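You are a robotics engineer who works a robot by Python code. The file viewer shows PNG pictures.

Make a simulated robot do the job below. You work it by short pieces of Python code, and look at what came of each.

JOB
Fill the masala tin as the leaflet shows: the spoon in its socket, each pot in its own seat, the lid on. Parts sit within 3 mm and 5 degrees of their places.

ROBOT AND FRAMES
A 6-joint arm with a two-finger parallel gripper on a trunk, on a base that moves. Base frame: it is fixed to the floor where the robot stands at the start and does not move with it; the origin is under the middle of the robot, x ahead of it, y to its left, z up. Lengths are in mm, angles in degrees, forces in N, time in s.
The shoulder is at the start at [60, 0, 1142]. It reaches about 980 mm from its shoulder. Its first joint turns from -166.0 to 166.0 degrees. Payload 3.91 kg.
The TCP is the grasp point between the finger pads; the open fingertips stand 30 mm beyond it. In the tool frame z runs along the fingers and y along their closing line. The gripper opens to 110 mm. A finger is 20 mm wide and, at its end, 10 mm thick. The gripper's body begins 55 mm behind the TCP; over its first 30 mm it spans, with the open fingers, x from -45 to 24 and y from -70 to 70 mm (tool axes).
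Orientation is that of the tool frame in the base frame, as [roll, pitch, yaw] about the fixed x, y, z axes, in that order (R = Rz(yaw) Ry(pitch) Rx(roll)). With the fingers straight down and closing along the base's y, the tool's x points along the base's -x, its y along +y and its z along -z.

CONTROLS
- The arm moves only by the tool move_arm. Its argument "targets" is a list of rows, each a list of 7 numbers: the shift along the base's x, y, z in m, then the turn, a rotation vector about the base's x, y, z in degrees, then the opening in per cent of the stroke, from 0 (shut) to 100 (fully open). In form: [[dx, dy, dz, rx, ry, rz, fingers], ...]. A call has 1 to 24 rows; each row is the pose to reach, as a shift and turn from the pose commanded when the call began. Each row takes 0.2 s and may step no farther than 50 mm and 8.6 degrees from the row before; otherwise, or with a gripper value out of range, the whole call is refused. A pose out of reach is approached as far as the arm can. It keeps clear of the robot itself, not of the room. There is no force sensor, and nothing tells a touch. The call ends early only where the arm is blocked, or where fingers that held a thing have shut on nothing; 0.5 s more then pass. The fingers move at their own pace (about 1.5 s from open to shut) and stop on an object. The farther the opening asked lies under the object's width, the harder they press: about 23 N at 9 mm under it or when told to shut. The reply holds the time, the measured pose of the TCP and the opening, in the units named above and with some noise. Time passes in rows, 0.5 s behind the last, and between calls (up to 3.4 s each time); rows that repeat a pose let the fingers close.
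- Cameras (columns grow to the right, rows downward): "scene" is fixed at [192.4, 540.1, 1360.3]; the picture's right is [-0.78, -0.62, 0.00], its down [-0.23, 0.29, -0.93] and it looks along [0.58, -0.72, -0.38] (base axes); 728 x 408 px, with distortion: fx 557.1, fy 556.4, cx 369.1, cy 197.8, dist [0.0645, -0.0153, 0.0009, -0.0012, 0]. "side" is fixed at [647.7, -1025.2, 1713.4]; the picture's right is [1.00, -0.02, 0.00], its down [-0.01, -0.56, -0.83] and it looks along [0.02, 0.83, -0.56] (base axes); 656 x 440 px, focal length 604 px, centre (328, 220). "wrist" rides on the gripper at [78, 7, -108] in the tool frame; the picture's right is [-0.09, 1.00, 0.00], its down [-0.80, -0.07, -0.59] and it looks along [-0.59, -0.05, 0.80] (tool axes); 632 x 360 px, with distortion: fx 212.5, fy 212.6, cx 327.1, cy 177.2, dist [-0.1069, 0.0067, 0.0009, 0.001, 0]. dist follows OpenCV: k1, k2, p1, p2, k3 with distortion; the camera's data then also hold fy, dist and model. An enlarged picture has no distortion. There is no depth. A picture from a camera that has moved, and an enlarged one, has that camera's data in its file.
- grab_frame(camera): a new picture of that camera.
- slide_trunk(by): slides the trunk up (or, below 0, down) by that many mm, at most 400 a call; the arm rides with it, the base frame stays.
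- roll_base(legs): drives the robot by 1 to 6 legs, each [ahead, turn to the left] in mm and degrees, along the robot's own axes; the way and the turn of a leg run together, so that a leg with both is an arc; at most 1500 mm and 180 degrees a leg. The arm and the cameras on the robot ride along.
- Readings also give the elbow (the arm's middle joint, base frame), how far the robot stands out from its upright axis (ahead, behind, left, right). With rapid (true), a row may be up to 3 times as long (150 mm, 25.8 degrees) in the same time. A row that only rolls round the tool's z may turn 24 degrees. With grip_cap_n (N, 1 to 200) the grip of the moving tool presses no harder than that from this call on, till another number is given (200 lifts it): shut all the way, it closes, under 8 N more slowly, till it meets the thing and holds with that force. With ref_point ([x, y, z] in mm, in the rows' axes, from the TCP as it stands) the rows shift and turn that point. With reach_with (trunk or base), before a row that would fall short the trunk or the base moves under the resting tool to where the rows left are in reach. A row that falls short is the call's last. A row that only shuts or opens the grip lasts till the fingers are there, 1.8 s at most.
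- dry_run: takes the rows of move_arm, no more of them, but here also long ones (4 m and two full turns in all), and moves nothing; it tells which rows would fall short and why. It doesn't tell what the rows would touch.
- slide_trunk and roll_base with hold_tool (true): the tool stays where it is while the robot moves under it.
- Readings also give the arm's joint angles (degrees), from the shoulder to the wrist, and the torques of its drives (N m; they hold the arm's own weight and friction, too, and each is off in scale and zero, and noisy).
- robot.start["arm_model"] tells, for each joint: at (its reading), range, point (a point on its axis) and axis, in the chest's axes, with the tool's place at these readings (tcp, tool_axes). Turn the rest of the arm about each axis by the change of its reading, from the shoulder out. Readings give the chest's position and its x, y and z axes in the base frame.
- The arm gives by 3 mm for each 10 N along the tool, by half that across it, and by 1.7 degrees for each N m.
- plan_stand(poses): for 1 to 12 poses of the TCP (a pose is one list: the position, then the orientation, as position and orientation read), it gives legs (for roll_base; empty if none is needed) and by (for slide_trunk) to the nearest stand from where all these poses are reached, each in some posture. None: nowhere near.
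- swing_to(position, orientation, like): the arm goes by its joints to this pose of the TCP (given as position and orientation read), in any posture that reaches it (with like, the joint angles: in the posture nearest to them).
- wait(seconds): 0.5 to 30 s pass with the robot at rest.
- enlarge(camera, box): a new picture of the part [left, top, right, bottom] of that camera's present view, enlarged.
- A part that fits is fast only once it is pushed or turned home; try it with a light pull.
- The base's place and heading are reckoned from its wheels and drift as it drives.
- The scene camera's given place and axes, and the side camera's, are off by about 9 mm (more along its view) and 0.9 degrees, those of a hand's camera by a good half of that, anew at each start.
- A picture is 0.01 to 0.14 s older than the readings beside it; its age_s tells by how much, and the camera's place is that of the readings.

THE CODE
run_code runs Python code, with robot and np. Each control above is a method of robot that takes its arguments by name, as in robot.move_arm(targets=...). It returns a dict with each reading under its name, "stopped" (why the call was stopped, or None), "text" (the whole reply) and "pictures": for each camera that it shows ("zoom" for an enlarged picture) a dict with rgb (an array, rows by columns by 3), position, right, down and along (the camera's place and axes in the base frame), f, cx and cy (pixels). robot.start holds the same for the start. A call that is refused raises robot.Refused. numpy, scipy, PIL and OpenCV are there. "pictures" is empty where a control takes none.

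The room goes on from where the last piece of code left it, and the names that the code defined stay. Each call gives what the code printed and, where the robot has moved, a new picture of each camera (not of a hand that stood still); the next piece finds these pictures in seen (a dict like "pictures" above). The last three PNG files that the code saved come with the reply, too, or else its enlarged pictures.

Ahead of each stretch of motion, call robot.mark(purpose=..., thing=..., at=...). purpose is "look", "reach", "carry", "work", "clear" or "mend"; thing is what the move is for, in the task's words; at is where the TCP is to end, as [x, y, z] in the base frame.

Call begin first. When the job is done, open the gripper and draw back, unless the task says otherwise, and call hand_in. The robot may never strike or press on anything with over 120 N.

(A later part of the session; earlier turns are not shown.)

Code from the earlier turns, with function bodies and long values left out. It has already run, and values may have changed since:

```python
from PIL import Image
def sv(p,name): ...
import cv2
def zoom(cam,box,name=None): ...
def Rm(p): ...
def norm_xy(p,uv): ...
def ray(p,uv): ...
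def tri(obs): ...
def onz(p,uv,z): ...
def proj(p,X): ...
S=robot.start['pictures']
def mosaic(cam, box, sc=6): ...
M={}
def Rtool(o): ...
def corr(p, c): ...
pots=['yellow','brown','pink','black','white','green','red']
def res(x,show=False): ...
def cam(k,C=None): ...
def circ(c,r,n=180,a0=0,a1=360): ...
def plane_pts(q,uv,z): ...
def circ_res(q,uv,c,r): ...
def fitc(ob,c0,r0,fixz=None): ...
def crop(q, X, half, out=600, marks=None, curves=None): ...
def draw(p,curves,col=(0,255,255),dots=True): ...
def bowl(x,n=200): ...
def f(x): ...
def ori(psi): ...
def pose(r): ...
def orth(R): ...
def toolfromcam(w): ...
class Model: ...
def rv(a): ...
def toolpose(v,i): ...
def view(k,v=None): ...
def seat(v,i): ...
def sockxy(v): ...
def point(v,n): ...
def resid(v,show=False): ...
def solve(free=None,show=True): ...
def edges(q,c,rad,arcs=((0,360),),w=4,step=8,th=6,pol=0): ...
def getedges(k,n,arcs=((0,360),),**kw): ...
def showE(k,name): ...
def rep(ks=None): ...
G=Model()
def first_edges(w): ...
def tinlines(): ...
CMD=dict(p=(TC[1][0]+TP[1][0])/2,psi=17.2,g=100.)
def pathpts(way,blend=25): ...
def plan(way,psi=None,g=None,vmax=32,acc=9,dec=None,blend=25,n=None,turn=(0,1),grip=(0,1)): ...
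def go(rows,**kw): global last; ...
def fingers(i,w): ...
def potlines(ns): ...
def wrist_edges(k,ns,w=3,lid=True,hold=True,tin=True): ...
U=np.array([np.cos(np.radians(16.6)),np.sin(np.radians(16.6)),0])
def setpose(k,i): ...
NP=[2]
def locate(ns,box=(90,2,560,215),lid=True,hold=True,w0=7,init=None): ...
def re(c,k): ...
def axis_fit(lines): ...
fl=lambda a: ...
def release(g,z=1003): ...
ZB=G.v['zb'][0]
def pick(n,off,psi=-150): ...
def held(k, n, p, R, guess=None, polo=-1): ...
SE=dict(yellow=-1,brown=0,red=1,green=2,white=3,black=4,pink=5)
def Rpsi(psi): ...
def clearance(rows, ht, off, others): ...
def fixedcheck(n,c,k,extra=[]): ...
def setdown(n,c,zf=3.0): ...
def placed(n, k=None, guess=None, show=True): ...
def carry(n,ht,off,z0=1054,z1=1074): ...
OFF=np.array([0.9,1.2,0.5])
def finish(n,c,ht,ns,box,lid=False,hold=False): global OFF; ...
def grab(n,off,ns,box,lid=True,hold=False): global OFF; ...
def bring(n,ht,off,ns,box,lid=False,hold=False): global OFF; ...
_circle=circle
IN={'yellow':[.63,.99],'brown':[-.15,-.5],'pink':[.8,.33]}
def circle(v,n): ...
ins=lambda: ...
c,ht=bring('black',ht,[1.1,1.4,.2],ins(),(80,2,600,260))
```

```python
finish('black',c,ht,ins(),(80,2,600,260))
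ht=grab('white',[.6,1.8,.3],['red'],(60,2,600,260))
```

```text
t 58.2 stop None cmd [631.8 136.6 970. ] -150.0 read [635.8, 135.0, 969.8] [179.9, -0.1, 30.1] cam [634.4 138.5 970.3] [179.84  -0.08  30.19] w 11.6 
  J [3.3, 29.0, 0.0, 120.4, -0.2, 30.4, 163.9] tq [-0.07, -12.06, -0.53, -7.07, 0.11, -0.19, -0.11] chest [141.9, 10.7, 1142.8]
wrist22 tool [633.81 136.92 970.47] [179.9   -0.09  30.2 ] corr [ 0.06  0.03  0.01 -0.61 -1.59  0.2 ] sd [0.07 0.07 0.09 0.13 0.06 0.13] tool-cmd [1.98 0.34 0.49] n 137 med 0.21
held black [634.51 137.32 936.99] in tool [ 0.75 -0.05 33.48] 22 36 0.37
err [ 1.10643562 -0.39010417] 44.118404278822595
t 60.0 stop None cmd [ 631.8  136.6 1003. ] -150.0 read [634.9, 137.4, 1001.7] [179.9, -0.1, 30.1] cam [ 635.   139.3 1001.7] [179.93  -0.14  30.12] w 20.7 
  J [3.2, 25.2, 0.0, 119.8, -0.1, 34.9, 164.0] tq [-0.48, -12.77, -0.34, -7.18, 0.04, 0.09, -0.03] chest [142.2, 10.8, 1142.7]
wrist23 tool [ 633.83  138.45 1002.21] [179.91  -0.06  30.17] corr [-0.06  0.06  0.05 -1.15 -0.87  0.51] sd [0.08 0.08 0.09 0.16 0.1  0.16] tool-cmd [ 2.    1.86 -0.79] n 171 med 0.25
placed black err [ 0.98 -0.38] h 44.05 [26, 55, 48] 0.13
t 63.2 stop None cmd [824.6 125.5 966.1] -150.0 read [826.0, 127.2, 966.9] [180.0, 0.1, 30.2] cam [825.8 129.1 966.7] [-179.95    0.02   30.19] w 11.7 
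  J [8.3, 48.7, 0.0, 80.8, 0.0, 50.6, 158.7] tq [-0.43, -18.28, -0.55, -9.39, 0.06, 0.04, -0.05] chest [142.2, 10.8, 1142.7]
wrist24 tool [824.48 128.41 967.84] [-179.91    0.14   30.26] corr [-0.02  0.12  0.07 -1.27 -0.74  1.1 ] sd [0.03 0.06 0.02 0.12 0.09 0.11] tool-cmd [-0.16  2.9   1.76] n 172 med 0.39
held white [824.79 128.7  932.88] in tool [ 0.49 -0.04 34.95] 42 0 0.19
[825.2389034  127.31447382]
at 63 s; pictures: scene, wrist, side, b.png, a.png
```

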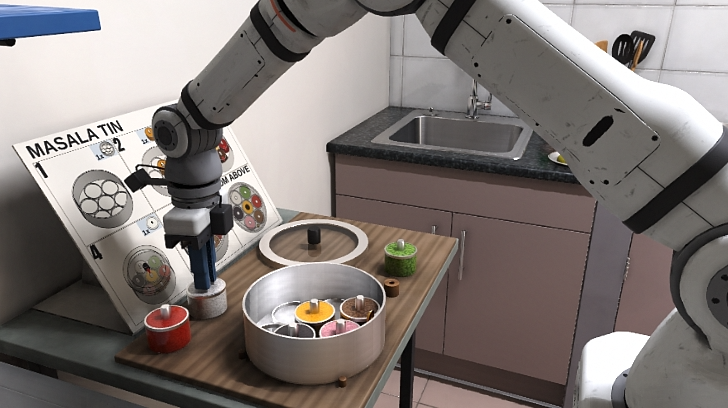

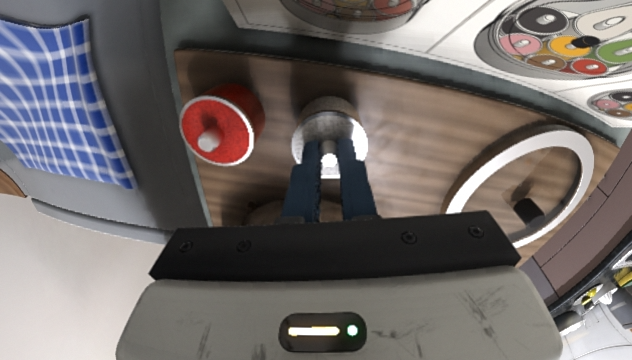

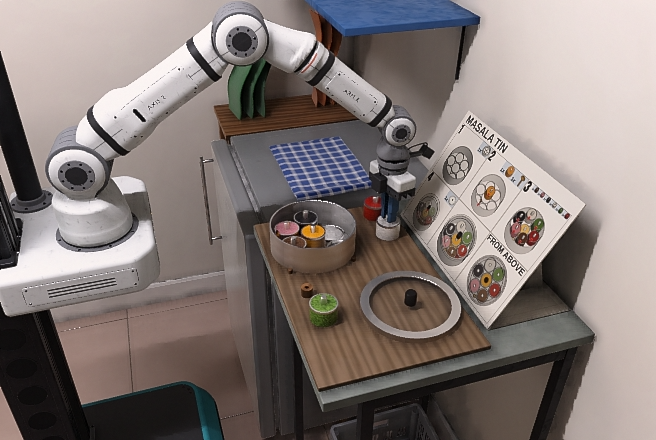

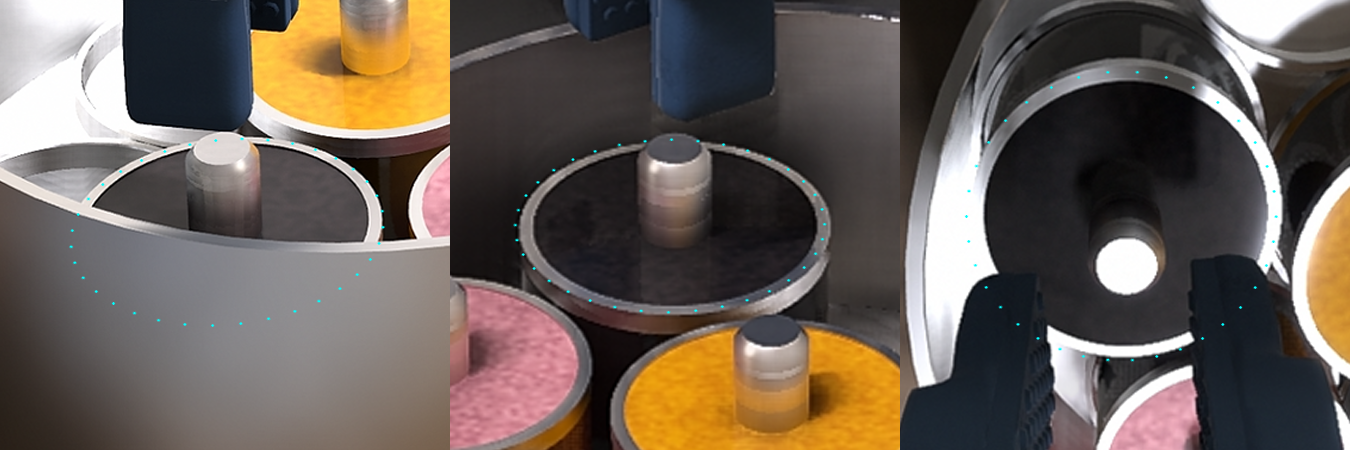

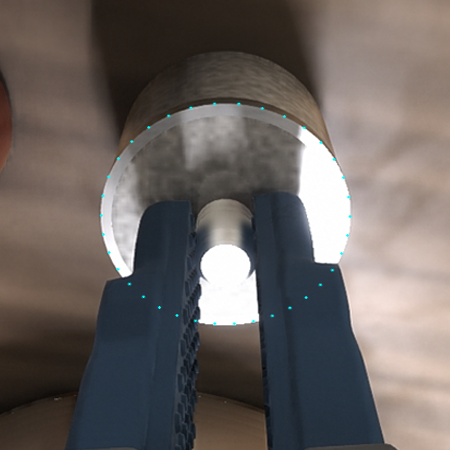

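```python
IN['black']=[1.0,-.38]
def setdown(n,c,zf=3.5):
    e=seat(G.v,SE[n])-c[:2]-[.5,0];dz=ZB+zf+40-c[2];assert np.linalg.norm(e)<4 and -14<dz<-6
    return go([[e[0]/1000,e[1]/1000,f*dz/1000,0,0,0,0.] for f in (.2,.55,.85,1.)])
ht0=ht.copy()
c,ht=bring('white',ht,[.9,1.2,.3],ins(),(80,2,600,260),lid=True)
```

```text
16 {'rim': np.float64(27.0)}
t 66.7 stop None cmd [691.  122.3 980.9] -150.0 read [693.6, 123.5, 981.8] [180.0, 0.1, 30.2] cam [692.9 125.3 981.4] [-179.93    0.08   30.25] w 11.6 
  J [6.4, 32.9, 0.0, 109.8, 0.0, 37.4, 160.6] tq [-0.52, -14.64, -0.59, -8.42, 0.07, -0.01, -0.04] chest [142.2, 10.8, 1142.7]
wrist25 tool [692.36 124.27 982.06] [-179.96    0.13   30.27] corr [-0.05  0.02  0.02 -0.5  -1.    0.65] sd [0.03 0.05 0.02 0.07 0.06 0.1 ] tool-cmd [1.41 1.96 1.14] n 213 med 0.26
held white [693.71 124.95 947.11] in tool [ 1.59  0.13 34.95] 23 0 0.29
err [1.45697853 1.14764249]
at 67 s; pictures: scene, wrist, side, a.png
```

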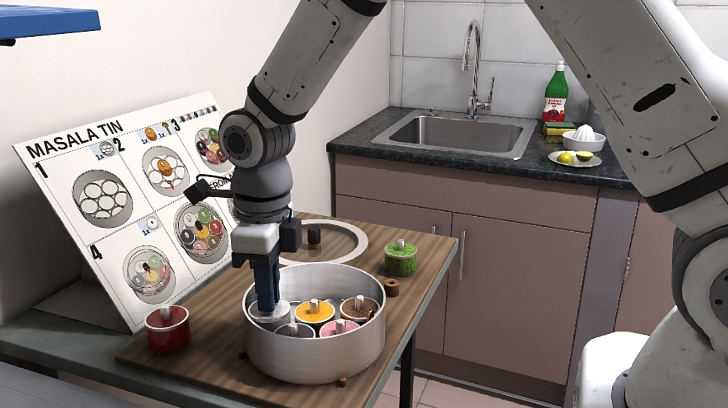

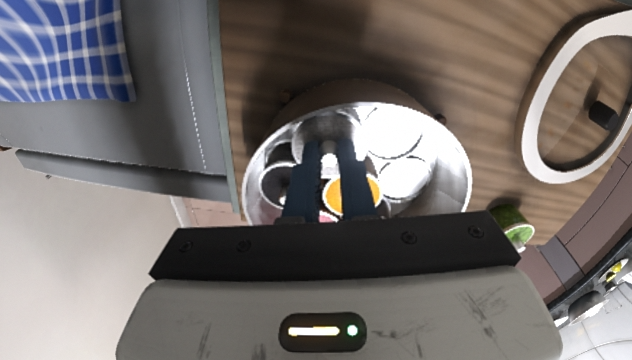

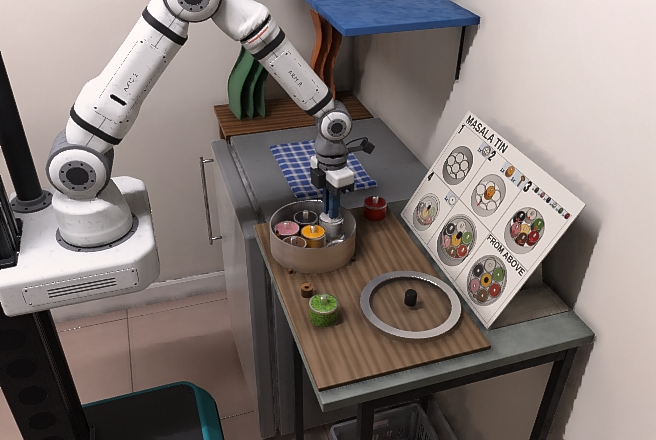

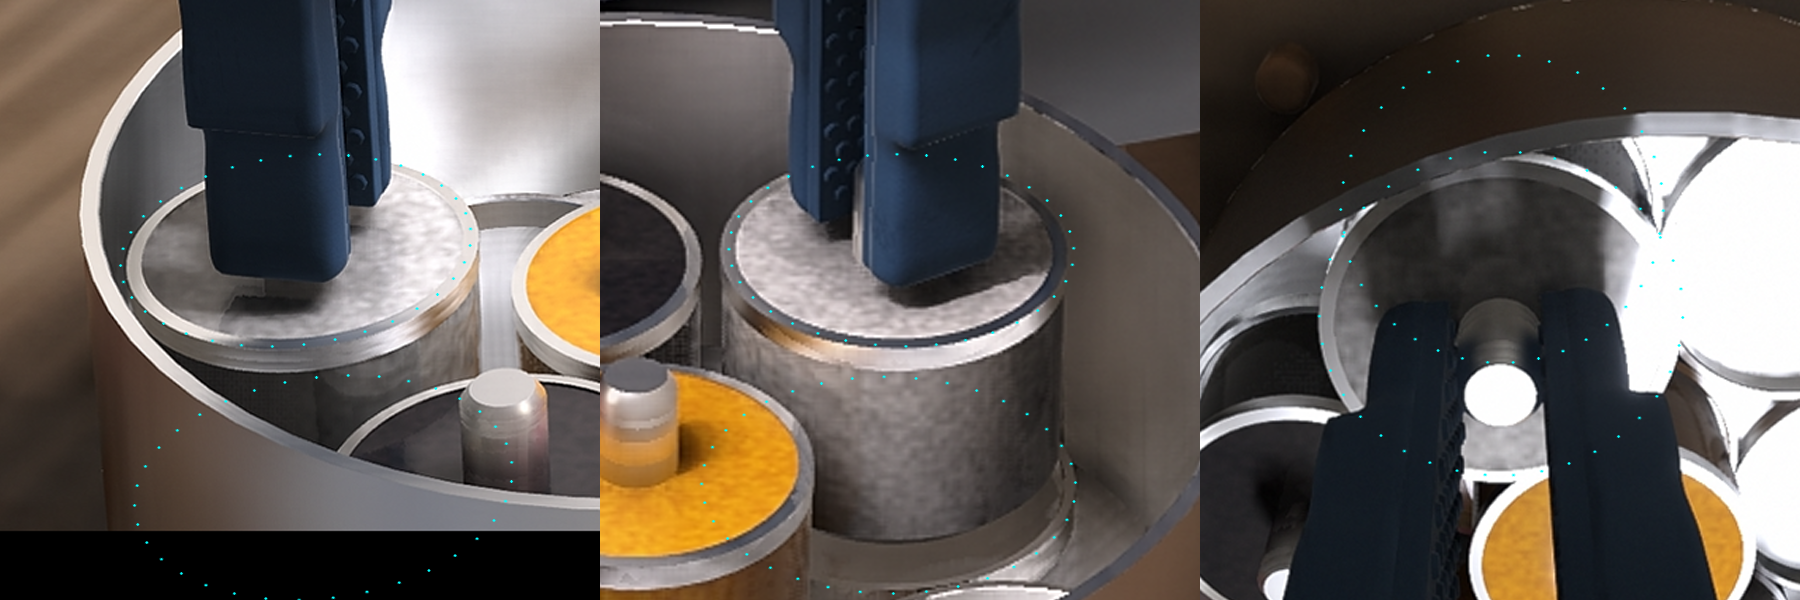

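```python
def finish(n,ht,ns,box,lid=False,hold=False):
    global OFF
    p,R=toolpose(G.v,NP[0]);OFF=p-CMD['p'];c=p+R@ht;print('err before',c[:2]-seat(G.v,SE[n]))
    setdown(n,c,3.5)
    k,p,R=locate(ns,lid=lid,hold=hold,box=box)
    c=p+R@ht;e=c[:2]-seat(G.v,SE[n]);print('err',e,c[2]-ZB)
    if c[2]-ZB>44.7 or np.linalg.norm(e)>2.1:
        fixedcheck(n,c,k);raise RuntimeError('check seat')
    release(19,1003)
    k,p,R=locate(ns,lid=lid,hold=hold,box=box);placed(n,k,c)
finish('white',ht0,ins(),(80,2,600,260),lid=True)
ht=grab('green',[.6,2.9,.4],[],(60,2,600,260),hold=True)
```

```text
err before [0.42662477 0.74638731]
t 67.7 stop None cmd [690.  121.6 970.2] -150.0 read [692.7, 123.1, 970.1] [180.0, 0.0, 30.2] cam [691.2 122.9 970.1] [-179.96    0.01   30.18] w 11.6 
  J [6.5, 33.9, 0.0, 110.2, 0.0, 35.9, 160.5] tq [-0.8, -12.48, -0.43, -6.08, -0.01, -0.21, 0.04] chest [141.9, 10.7, 1142.9]
wrist26 tool [691.21 123.64 971.62] [-179.96    0.1    30.27] corr [-0.05  0.08  0.09  0.03  0.76  1.5 ] sd [0.03 0.04 0.02 0.07 0.06 0.1 ] tool-cmd [1.18 2.07 1.42] n 195 med 0.27
err [-0.71003832  0.11915724] 43.787696674965105
t 69.6 stop None cmd [ 690.   121.6 1003. ] -150.0 read [691.4, 122.5, 1001.7] [180.0, 0.0, 30.2] cam [ 690.2  123.9 1003.2] [179.97   0.02  30.23] w 20.8 
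  J [6.5, 30.5, 0.0, 109.9, 0.0, 39.6, 160.5] tq [-0.42, -14.12, -0.46, -8.16, 0.03, 0.05, -0.03] chest [142.1, 10.7, 1142.7]
wrist27 tool [ 690.23  123.01 1002.45] [179.96  -0.    30.28] corr [ 0.   -0.03  0.05 -0.02 -0.87 -0.78] sd [0.03 0.04 0.02 0.08 0.06 0.11] tool-cmd [ 0.2   1.45 -0.55] n 252 med 0.27
placed white err [-1.07  0.22] h 43.74 [41, 56, 31] 0.39
t 73.2 stop None cmd [ 670.8 -152.7  966. ] -150.0 read [671.1, -152.3, 965.7] [-179.9, -0.2, 30.3] cam [ 671.4 -148.9  966.5] [-179.89   -0.1    30.25] w 11.6 
  J [38.1, 34.7, 0.0, 109.5, 0.1, 35.7, 128.7] tq [-0.66, -14.9, -0.46, -7.12, 0.03, 0.05, -0.02] chest [142.1, 10.7, 1142.8]
wrist28 tool [ 671.76 -148.62  966.99] [-179.85   -0.1    30.28] corr [0.03 0.01 0.03 0.33 0.28 0.51] sd [0.09 0.08 0.04 0.12 0.15 0.19] tool-cmd [0.93 4.09 1.02] n 85 med 0.29
held green [ 670.98 -148.87  932.88] in tool [-0.86 -0.09 34.11] 42 42 0.51
[ 671.43068742 -149.81808001]
at 73 s; pictures: scene, wrist, side, b.png, a.png
```

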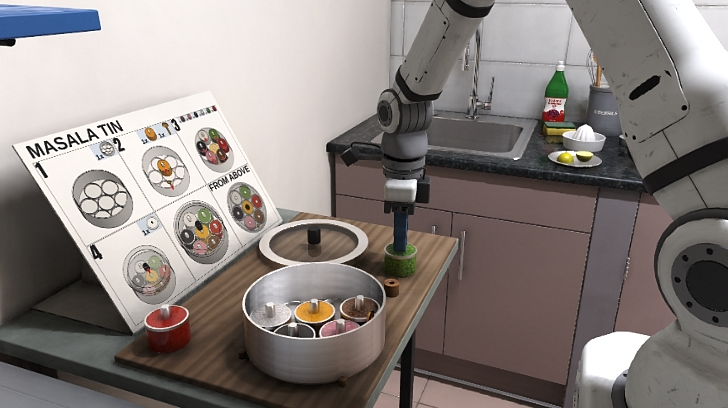

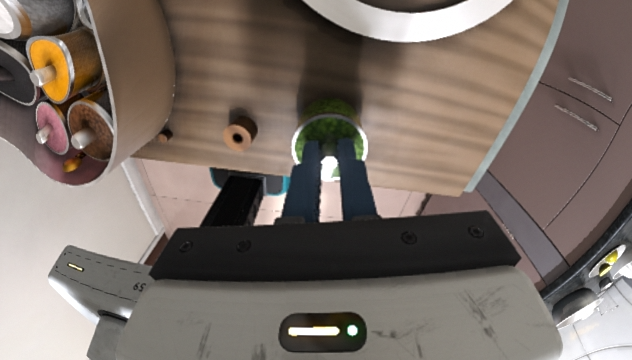

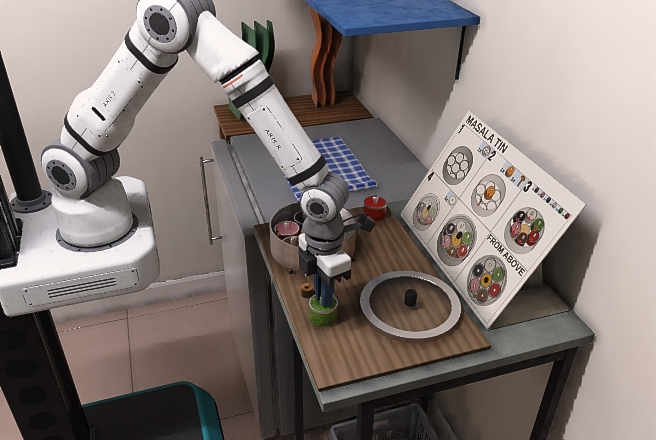

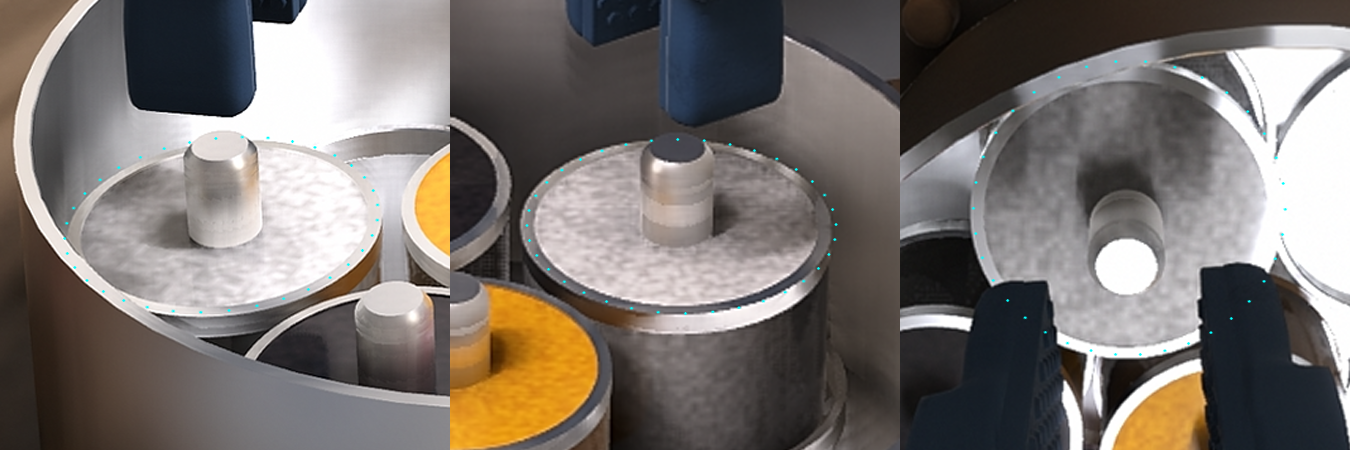

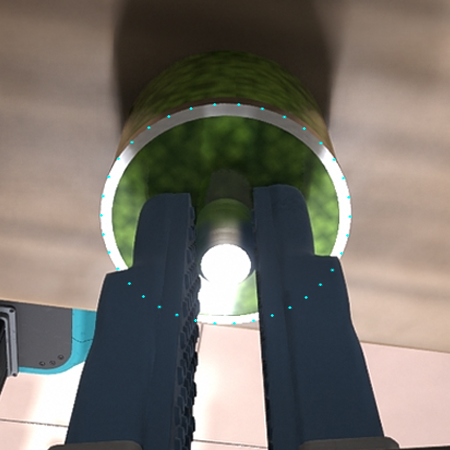

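```python
def setdown(n,c,zf=3.5):
    e=seat(G.v,SE[n])-c[:2]-[.2,0];dz=ZB+zf+40-c[2];assert np.linalg.norm(e)<4 and -14<dz<-6
    return go([[e[0]/1000,e[1]/1000,f*dz/1000,0,0,0,0.] for f in (.2,.55,.85,1.)])
def bring(n,ht,off,ns,box,lid=False,hold=False):
    global OFF
    OFF=np.array(off,float);carry(n,ht,OFF)
    k,p,R=locate(ns,lid=lid,hold=hold,box=box)
    c=p+R@ht;print('err',c[:2]-seat(G.v,SE[n]));fixedcheck(n,c,k)
bring('green',ht,[1.0,2.2,.5],ins(),(80,2,600,260),lid=True)
```

```text
18 {'rim': np.float64(30.9)}
t 77.2 stop None cmd [709.4  64.  979.9] -150.0 read [711.1, 65.5, 980.8] [-179.9, -0.1, 30.3] cam [710.6  68.  980.4] [-179.84   -0.11   30.28] w 11.6 
  J [13.2, 33.9, 0.0, 107.9, 0.1, 38.1, 153.7] tq [-0.54, -14.98, -0.55, -8.32, 0.03, 0.0, -0.04] chest [142.3, 10.8, 1142.7]
wrist29 tool [709.96  66.79 981.07] [-179.92   -0.05   30.33] corr [-0.11  0.    0.05 -0.65 -1.18  0.69] sd [0.03 0.04 0.01 0.06 0.05 0.06] tool-cmd [0.53 2.76 1.18] n 269 med 0.32
err [-0.46346883  0.61255592]
at 77 s; pictures: scene, wrist, side, a.png
```

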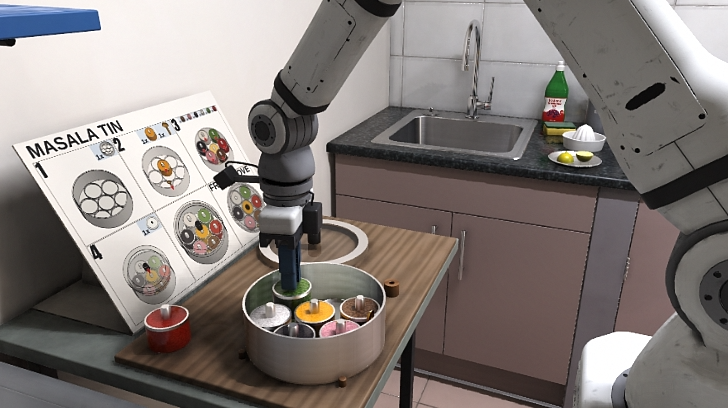

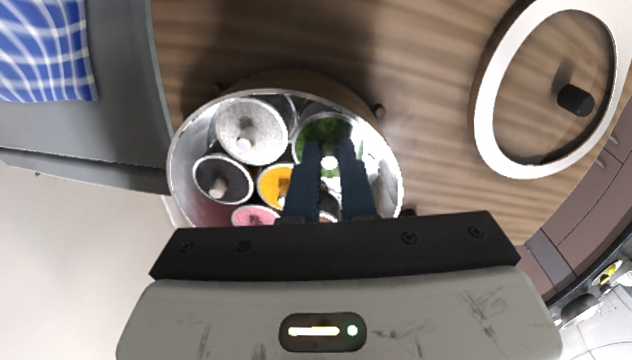

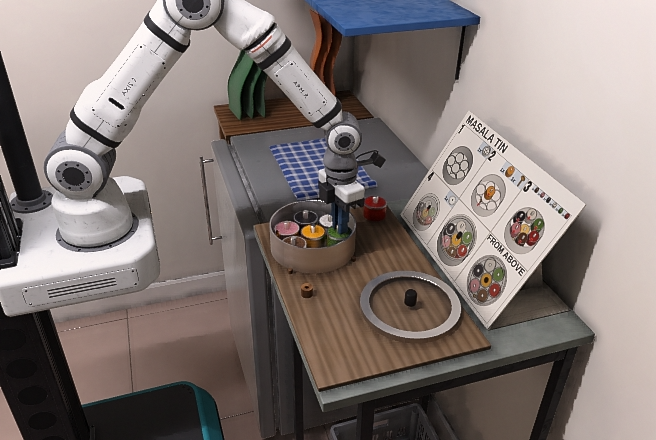

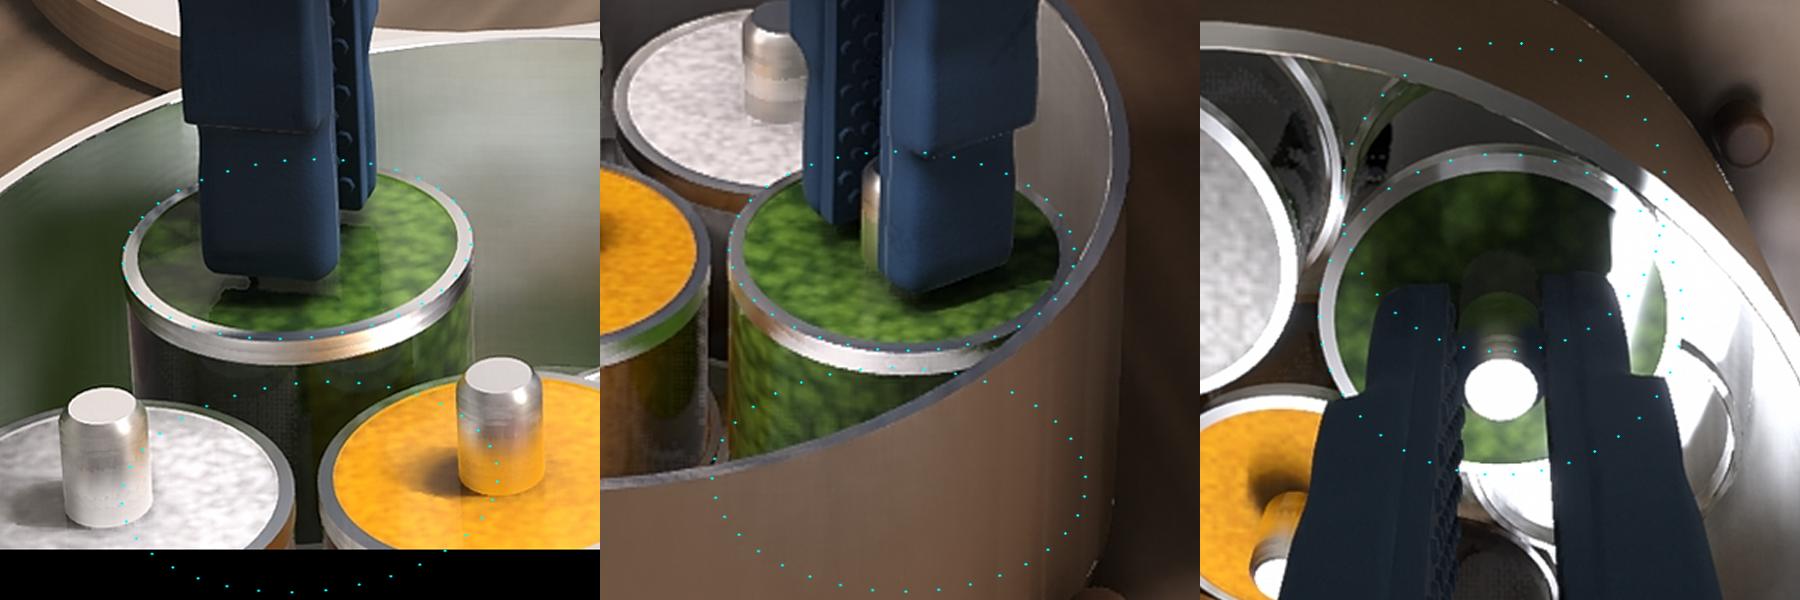

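```python
finish('green',ht,ins(),(80,2,600,260),lid=True)
sc,sd_=corr(S['scene'],G.v['scene']),corr(S['side'],G.v['side'])
for uv in[(345,29),(479,17)]:print(tri([(sc,(99,10)),(sd_,uv)]))
z=tri([(sc,(99,10)),(sd_,(345,29))])[0][2]
print([onz(sd_,uv,z).round() for uv in[(345,29),(479,17),(308,0)]])
```

```text
err before [-0.46346883  0.61255592]
t 78.2 stop None cmd [709.7  63.4 969.3] -150.0 read [711.0, 65.2, 969.9] [-179.9, -0.2, 30.3] cam [709.6  67.1 969.6] [-179.8    -0.1    30.27] w 11.6 
  J [13.3, 35.0, 0.0, 108.2, 0.2, 36.8, 153.5] tq [0.37, -13.7, -0.5, -6.17, 0.03, 0.0, -0.06] chest [142.0, 10.8, 1142.8]
wrist30 tool [709.75  66.11 971.04] [-179.92   -0.05   30.34] corr [-0.13 -0.02  0.07  0.2  -1.01  1.45] sd [0.03 0.04 0.01 0.06 0.05 0.06] tool-cmd [0.06 2.7  1.73] n 253 med 0.35
err [-0.66939242 -0.06136683] 44.05036908043212
t 80.2 stop None cmd [ 709.7   63.4 1003. ] -150.0 read [710.6, 64.8, 1001.8] [-179.9, -0.2, 30.3] cam [ 709.6   65.4 1002.9] [-180.     -0.09   30.29] w 20.9 
  J [13.3, 31.6, 0.0, 107.7, 0.2, 40.6, 153.5] tq [-0.48, -14.4, -0.45, -8.67, 0.04, 0.1, -0.01] chest [142.1, 10.8, 1142.7]
wrist31 tool [ 709.12   65.47 1002.84] [-179.94   -0.15   30.32] corr [ 0.07 -0.02  0.03 -0.52  0.11 -0.04] sd [0.03 0.03 0.02 0.07 0.06 0.06] tool-cmd [-0.57  2.06 -0.16] n 319 med 0.33
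placed green err [-0.52 -0.31] h 44.02 [55, 43, 40] 0.2
(array([ 720.54943586,  271.98784689, 1327.31314992]), [0.15333558114674958, 0.15333558114675055])
(array([ 966.72347302,  155.99953864, 1347.36083421]), [37.726821615588925, 37.726821615588975])
[array([ 720.,  271., 1327.]), array([1028.,  366., 1327.]), array([ 641.,  506., 1327.])]
at 80 s; pictures: scene, wrist, side, b.png
```

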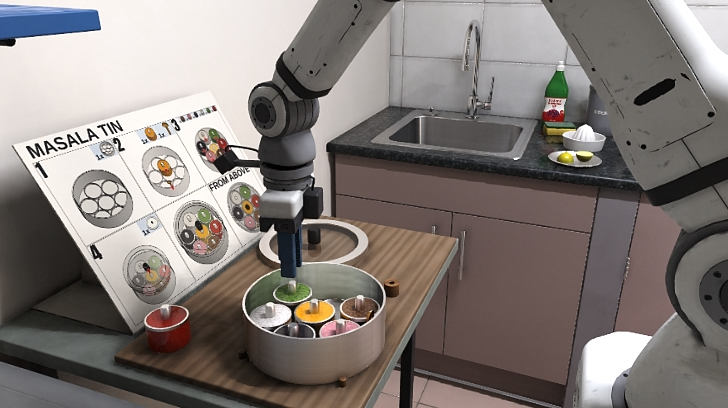

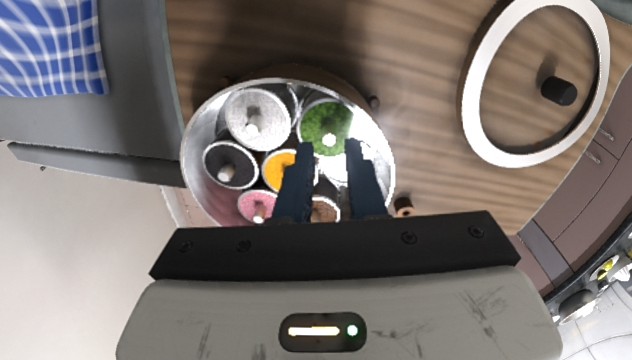

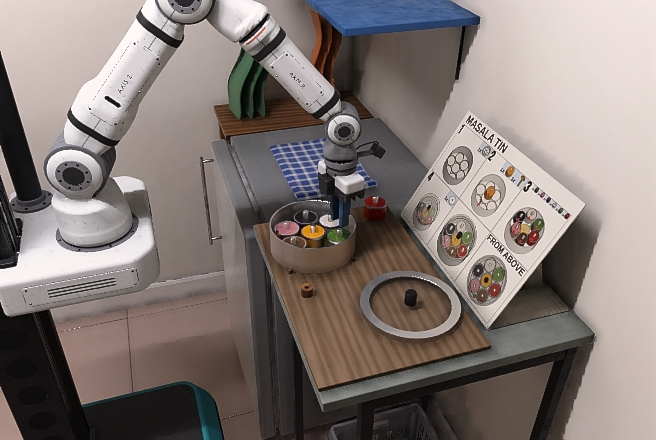

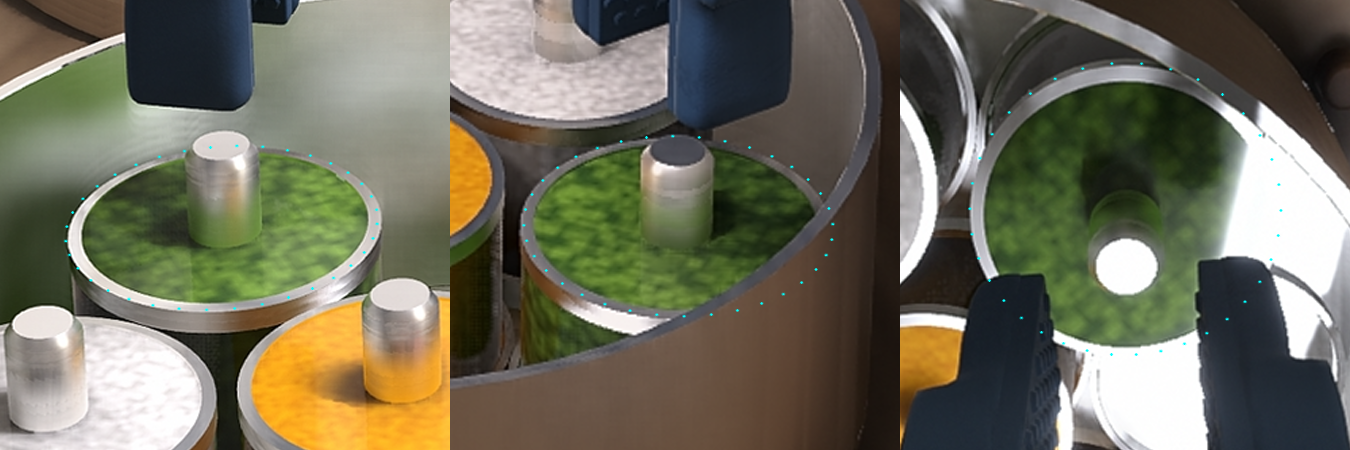

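```python
IN['green']=[-.55,-.25]
Wc=np.array([709,65.5,1208]);a=np.array([-np.sin(np.radians(4)),np.cos(np.radians(4)),0])
L=[np.array([Wc+a*t for t in range(-80,81,20)])]
M['s']=mosaic('scene',[200,0,400,200],3);M['d']=mosaic('side',[230,20,400,190],3)
Image.fromarray(np.hstack([draw(crop(view(k),Wc+[-30,0,30],130,600),L) for k in 'sd'])).save('a.png')
```

```text
at 80 s; pictures: a.png
```

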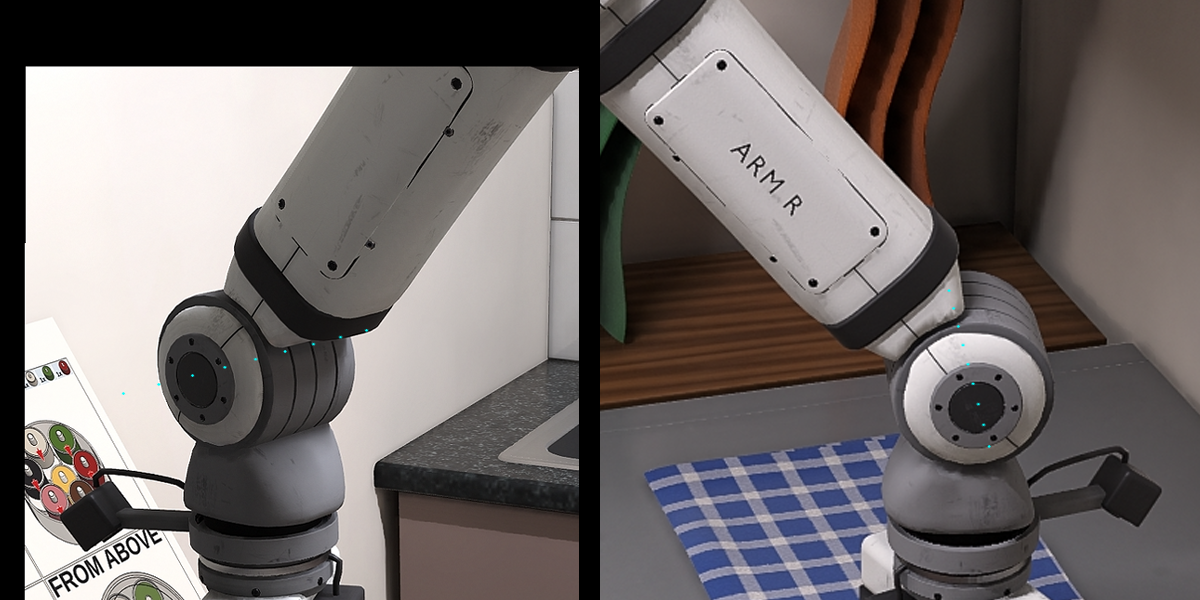

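```python
ht=grab('red',[.3,2.2,.8],[],(200,2,610,260))
c=toolpose(G.v,NP[0]);c=c[0]+c[1]@ht
fixedcheck('red',c,'wrist%d'%NP[0])
```

```text
t 83.2 stop None cmd [800.6 206.  965.6] -150.0 read [801.1, 206.4, 965.2] [-179.9, -0.1, 30.3] cam [801.5 206.9 965.8] [-179.94    0.06   30.16] w 12.0 
  J [0.9, 47.9, 0.0, 82.7, 0.1, 49.5, 166.0] tq [-0.34, -17.74, -0.48, -9.22, 0.05, 0.01, -0.04] chest [142.2, 10.8, 1142.8]
wrist32 tool [800.83 206.97 966.54] [-179.85    0.11   30.08] corr [ 0.05  0.09 -0.08 -0.63  0.09  0.75] sd [0.04 0.05 0.11 0.65 0.29 0.37] tool-cmd [0.18 0.96 0.96] n 164 med 0.52
held red [802.61 208.18 932.88] in tool [ 2.21 -0.06 33.65] 42 37 0.57
[800.94131903 208.20659961]
at 83 s; pictures: scene, wrist, side, a.png
```

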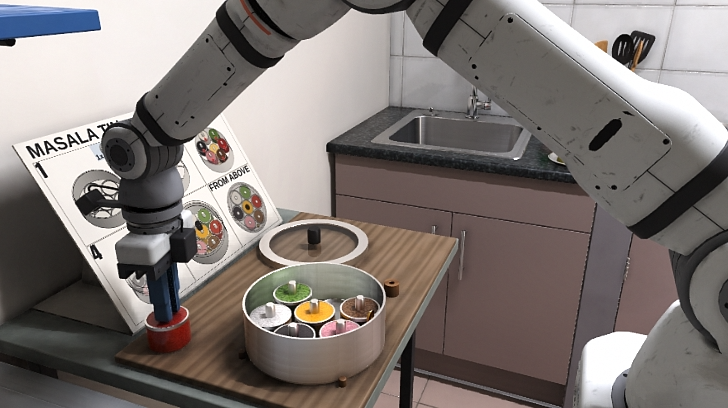

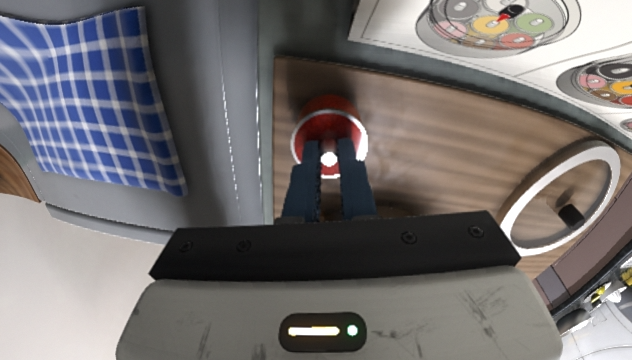

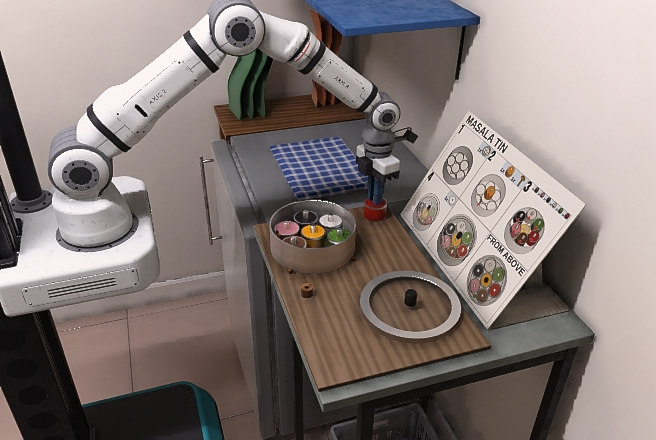

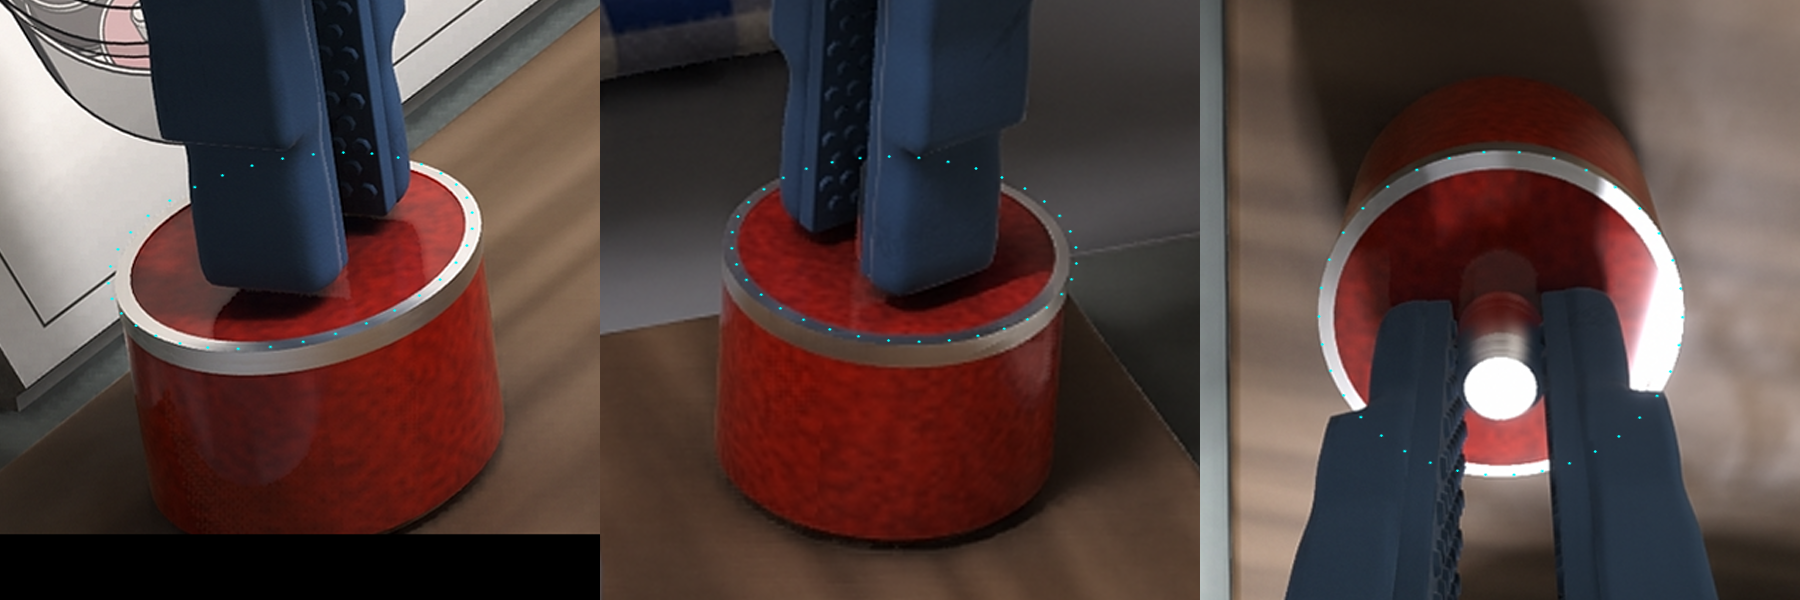

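```python
bring('red',ht,[.7,2.2,.8],ins(),(80,2,600,260),lid=True)
p,R=toolpose(G.v,NP[0]);c=p+R@ht;print(c[2]-ZB);placed('red','wrist%d'%NP[0],c,show=False)
```

```text
19 {'rim': np.float64(28.3)}
t 87.3 stop None cmd [665.6  18.5 979.1] -150.0 read [668.0, 18.3, 978.3] [-179.9, -0.1, 30.3] cam [667.4  20.  978.4] [-179.98    0.09   30.2 ] w 11.9 
  J [18.6, 29.9, 0.0, 116.4, 0.1, 33.8, 148.3] tq [-0.63, -13.86, -0.39, -7.12, 0.04, -0.01, -0.07] chest [142.3, 10.8, 1142.7]
wrist33 tool [667.57  19.75 979.52] [-179.88    0.11   30.27] corr [ 0.07  0.06  0.07  0.21 -0.29  1.09] sd [0.03 0.04 0.02 0.05 0.05 0.04] tool-cmd [2.01 1.24 0.39] n 345 med 0.3
err [ 1.21449456 -0.91902041]
52.99037067981749
placed red err [ 1.06 -0.95] h 53.01 [49, 26, 44] 0.14
at 87 s; pictures: scene, wrist, side, a.png
```

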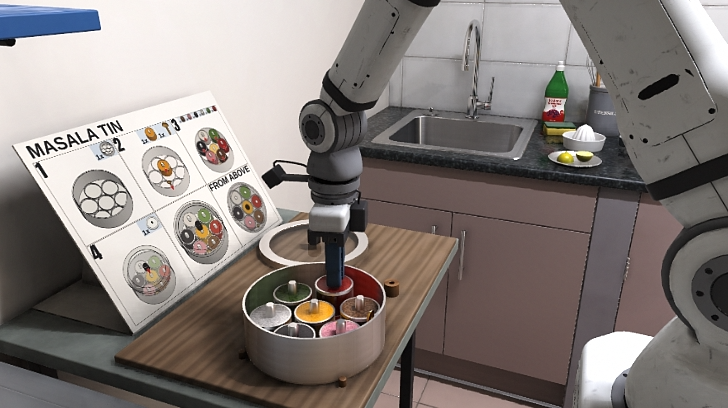

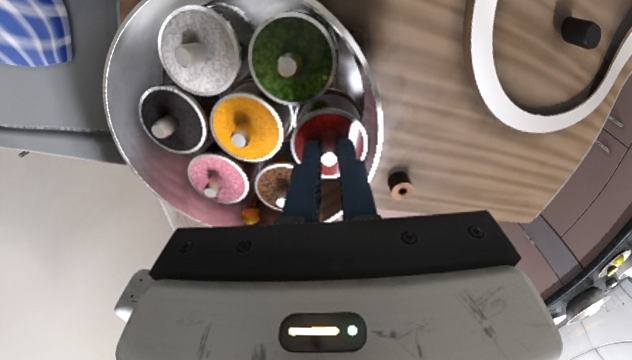

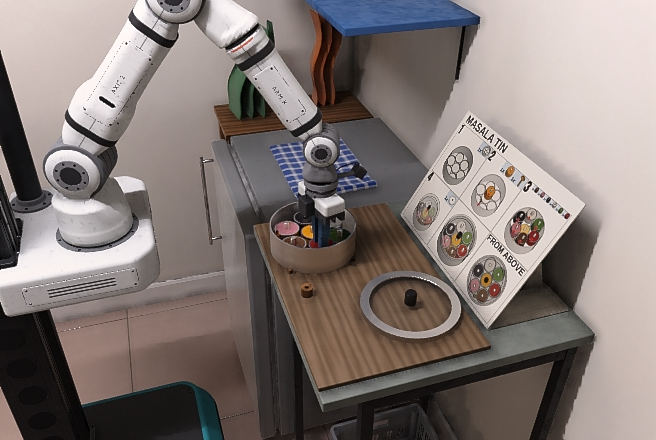

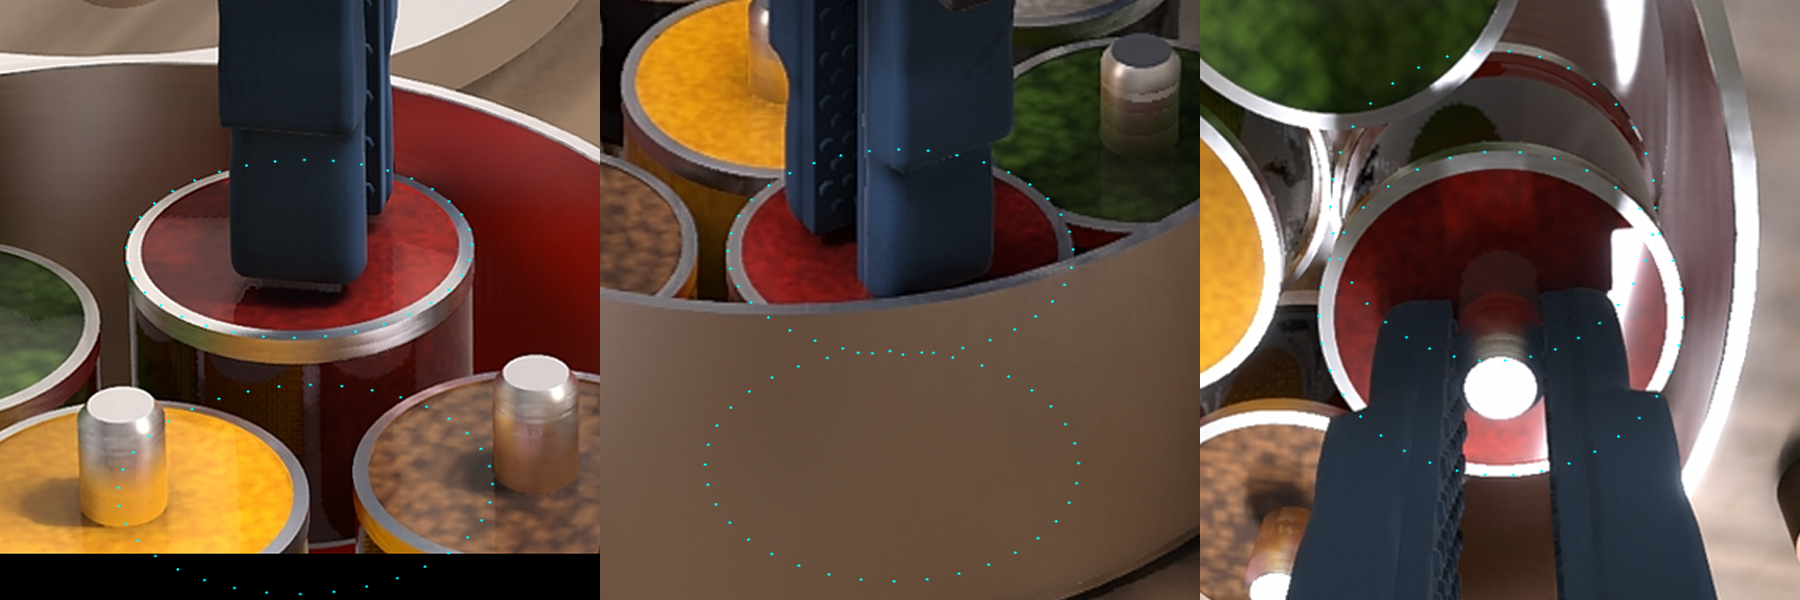

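```python
finish('red',ht,ins(),(80,2,600,260),lid=True)
k='wrist%d'%NP[0]
for n in pots: placed(n,k,np.r_[seat(G.v,SE[n])+IN.get(n,[0,0]),ZB+44],show=False)
q=view(k)
def ortho(q,c,z,half=105,n=840):
    g=(np.arange(n)-n/2)*2*half/n;uu,vv=np.meshgrid(g,g);V=np.array([-U[1],U[0],0])
    X=np.r_[c,z]-vv.reshape(-1,1)*U-uu.reshape(-1,1)*V;m=proj(q,X).astype(np.float32).reshape(n,n,2)
    return cv2.remap(q['rgb'],m[...,0],m[...,1],cv2.INTER_CUBIC)
Image.fromarray(ortho(q,G.v['tin'],ZB+44)).save('b.png')
print(G.v['lid'],G.v['lidd'],G.v['tind'])
L=[circ(np.r_[G.v['lid'],ZB+z],11.5,24) for z in (12.6,35)]+[circ(np.r_[G.v['lid'],ZB],99.2,120)]
Image.fromarray(np.hstack([draw(crop(view(kk),np.r_[G.v['lid'],ZB+15],110,800),L) for kk in ['scene0','side0']])).save('a.png')
```

```text
err before [ 1.21449456 -0.91902041]
t 88.3 stop None cmd [664.2  19.4 969.6] -150.0 read [667.6, 19.6, 969.3] [-179.9, -0.1, 30.3] cam [665.3  21.2 969.5] [-179.97    0.03   30.23] w 11.9 
  J [18.4, 30.8, 0.0, 116.9, 0.1, 32.4, 148.5] tq [-0.6, -12.7, -0.45, -6.74, -0.01, -0.03, 0.0] chest [142.1, 10.7, 1142.8]
wrist34 tool [665.54  21.06 970.48] [-179.93    0.03   30.27] corr [ 0.04  0.02  0.04  0.27 -0.1   0.93] sd [0.03 0.04 0.02 0.04 0.04 0.04] tool-cmd [1.39 1.64 0.84] n 335 med 0.36
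err [-0.76258716  0.39447518] 43.95285023729218
t 90.2 stop None cmd [ 664.2   19.4 1003. ] -150.0 read [666.7, 19.8, 1004.4] [-179.9, -0.1, 30.3] cam [ 665.9   19.9 1003.5] [-179.83    0.03   30.29] w 20.5 
  J [18.5, 26.9, 0.0, 116.3, 0.1, 36.9, 148.4] tq [-0.33, -13.31, -0.42, -7.48, 0.07, -0.01, -0.07] chest [142.1, 10.7, 1142.7]
wrist35 tool [ 665.27   20.54 1004.26] [-179.9     0.04   30.27] corr [-0.07 -0.03 -0.03 -0.61  0.61  0.79] sd [0.04 0.04 0.02 0.07 0.07 0.05] tool-cmd [1.11 1.11 1.26] n 375 med 0.32
placed red err [-0.92  0.35] h 43.97 [55, 25, 39] 0.19
placed yellow err [0.62 1.02] h 43.97 [56, 32, 60] 0.18
placed brown err [-0.17 -0.44] h 44.05 [52, 30, 35] 0.15
placed pink err [0.76 0.42] h 44.06 [27, 49, 60] 0.25
placed black err [ 0.99 -0.38] h 44.01 [26, 33, 60] 0.23
placed white err [-0.87  0.14] h 43.76 [45, 29, 56] 0.5
placed green err [-0.49 -0.35] h 43.99 [55, 37, 60] 0.16
placed red err [-0.92  0.35] h 43.98 [57, 25, 39] 0.2
[ 843.75618181 -119.33349341] [12.46584716 99.21013632 81.55665863 38.57121723] [67.16990956 94.85707061 92.03605137]
at 90 s; pictures: scene, wrist, side, b.png, a.png
```

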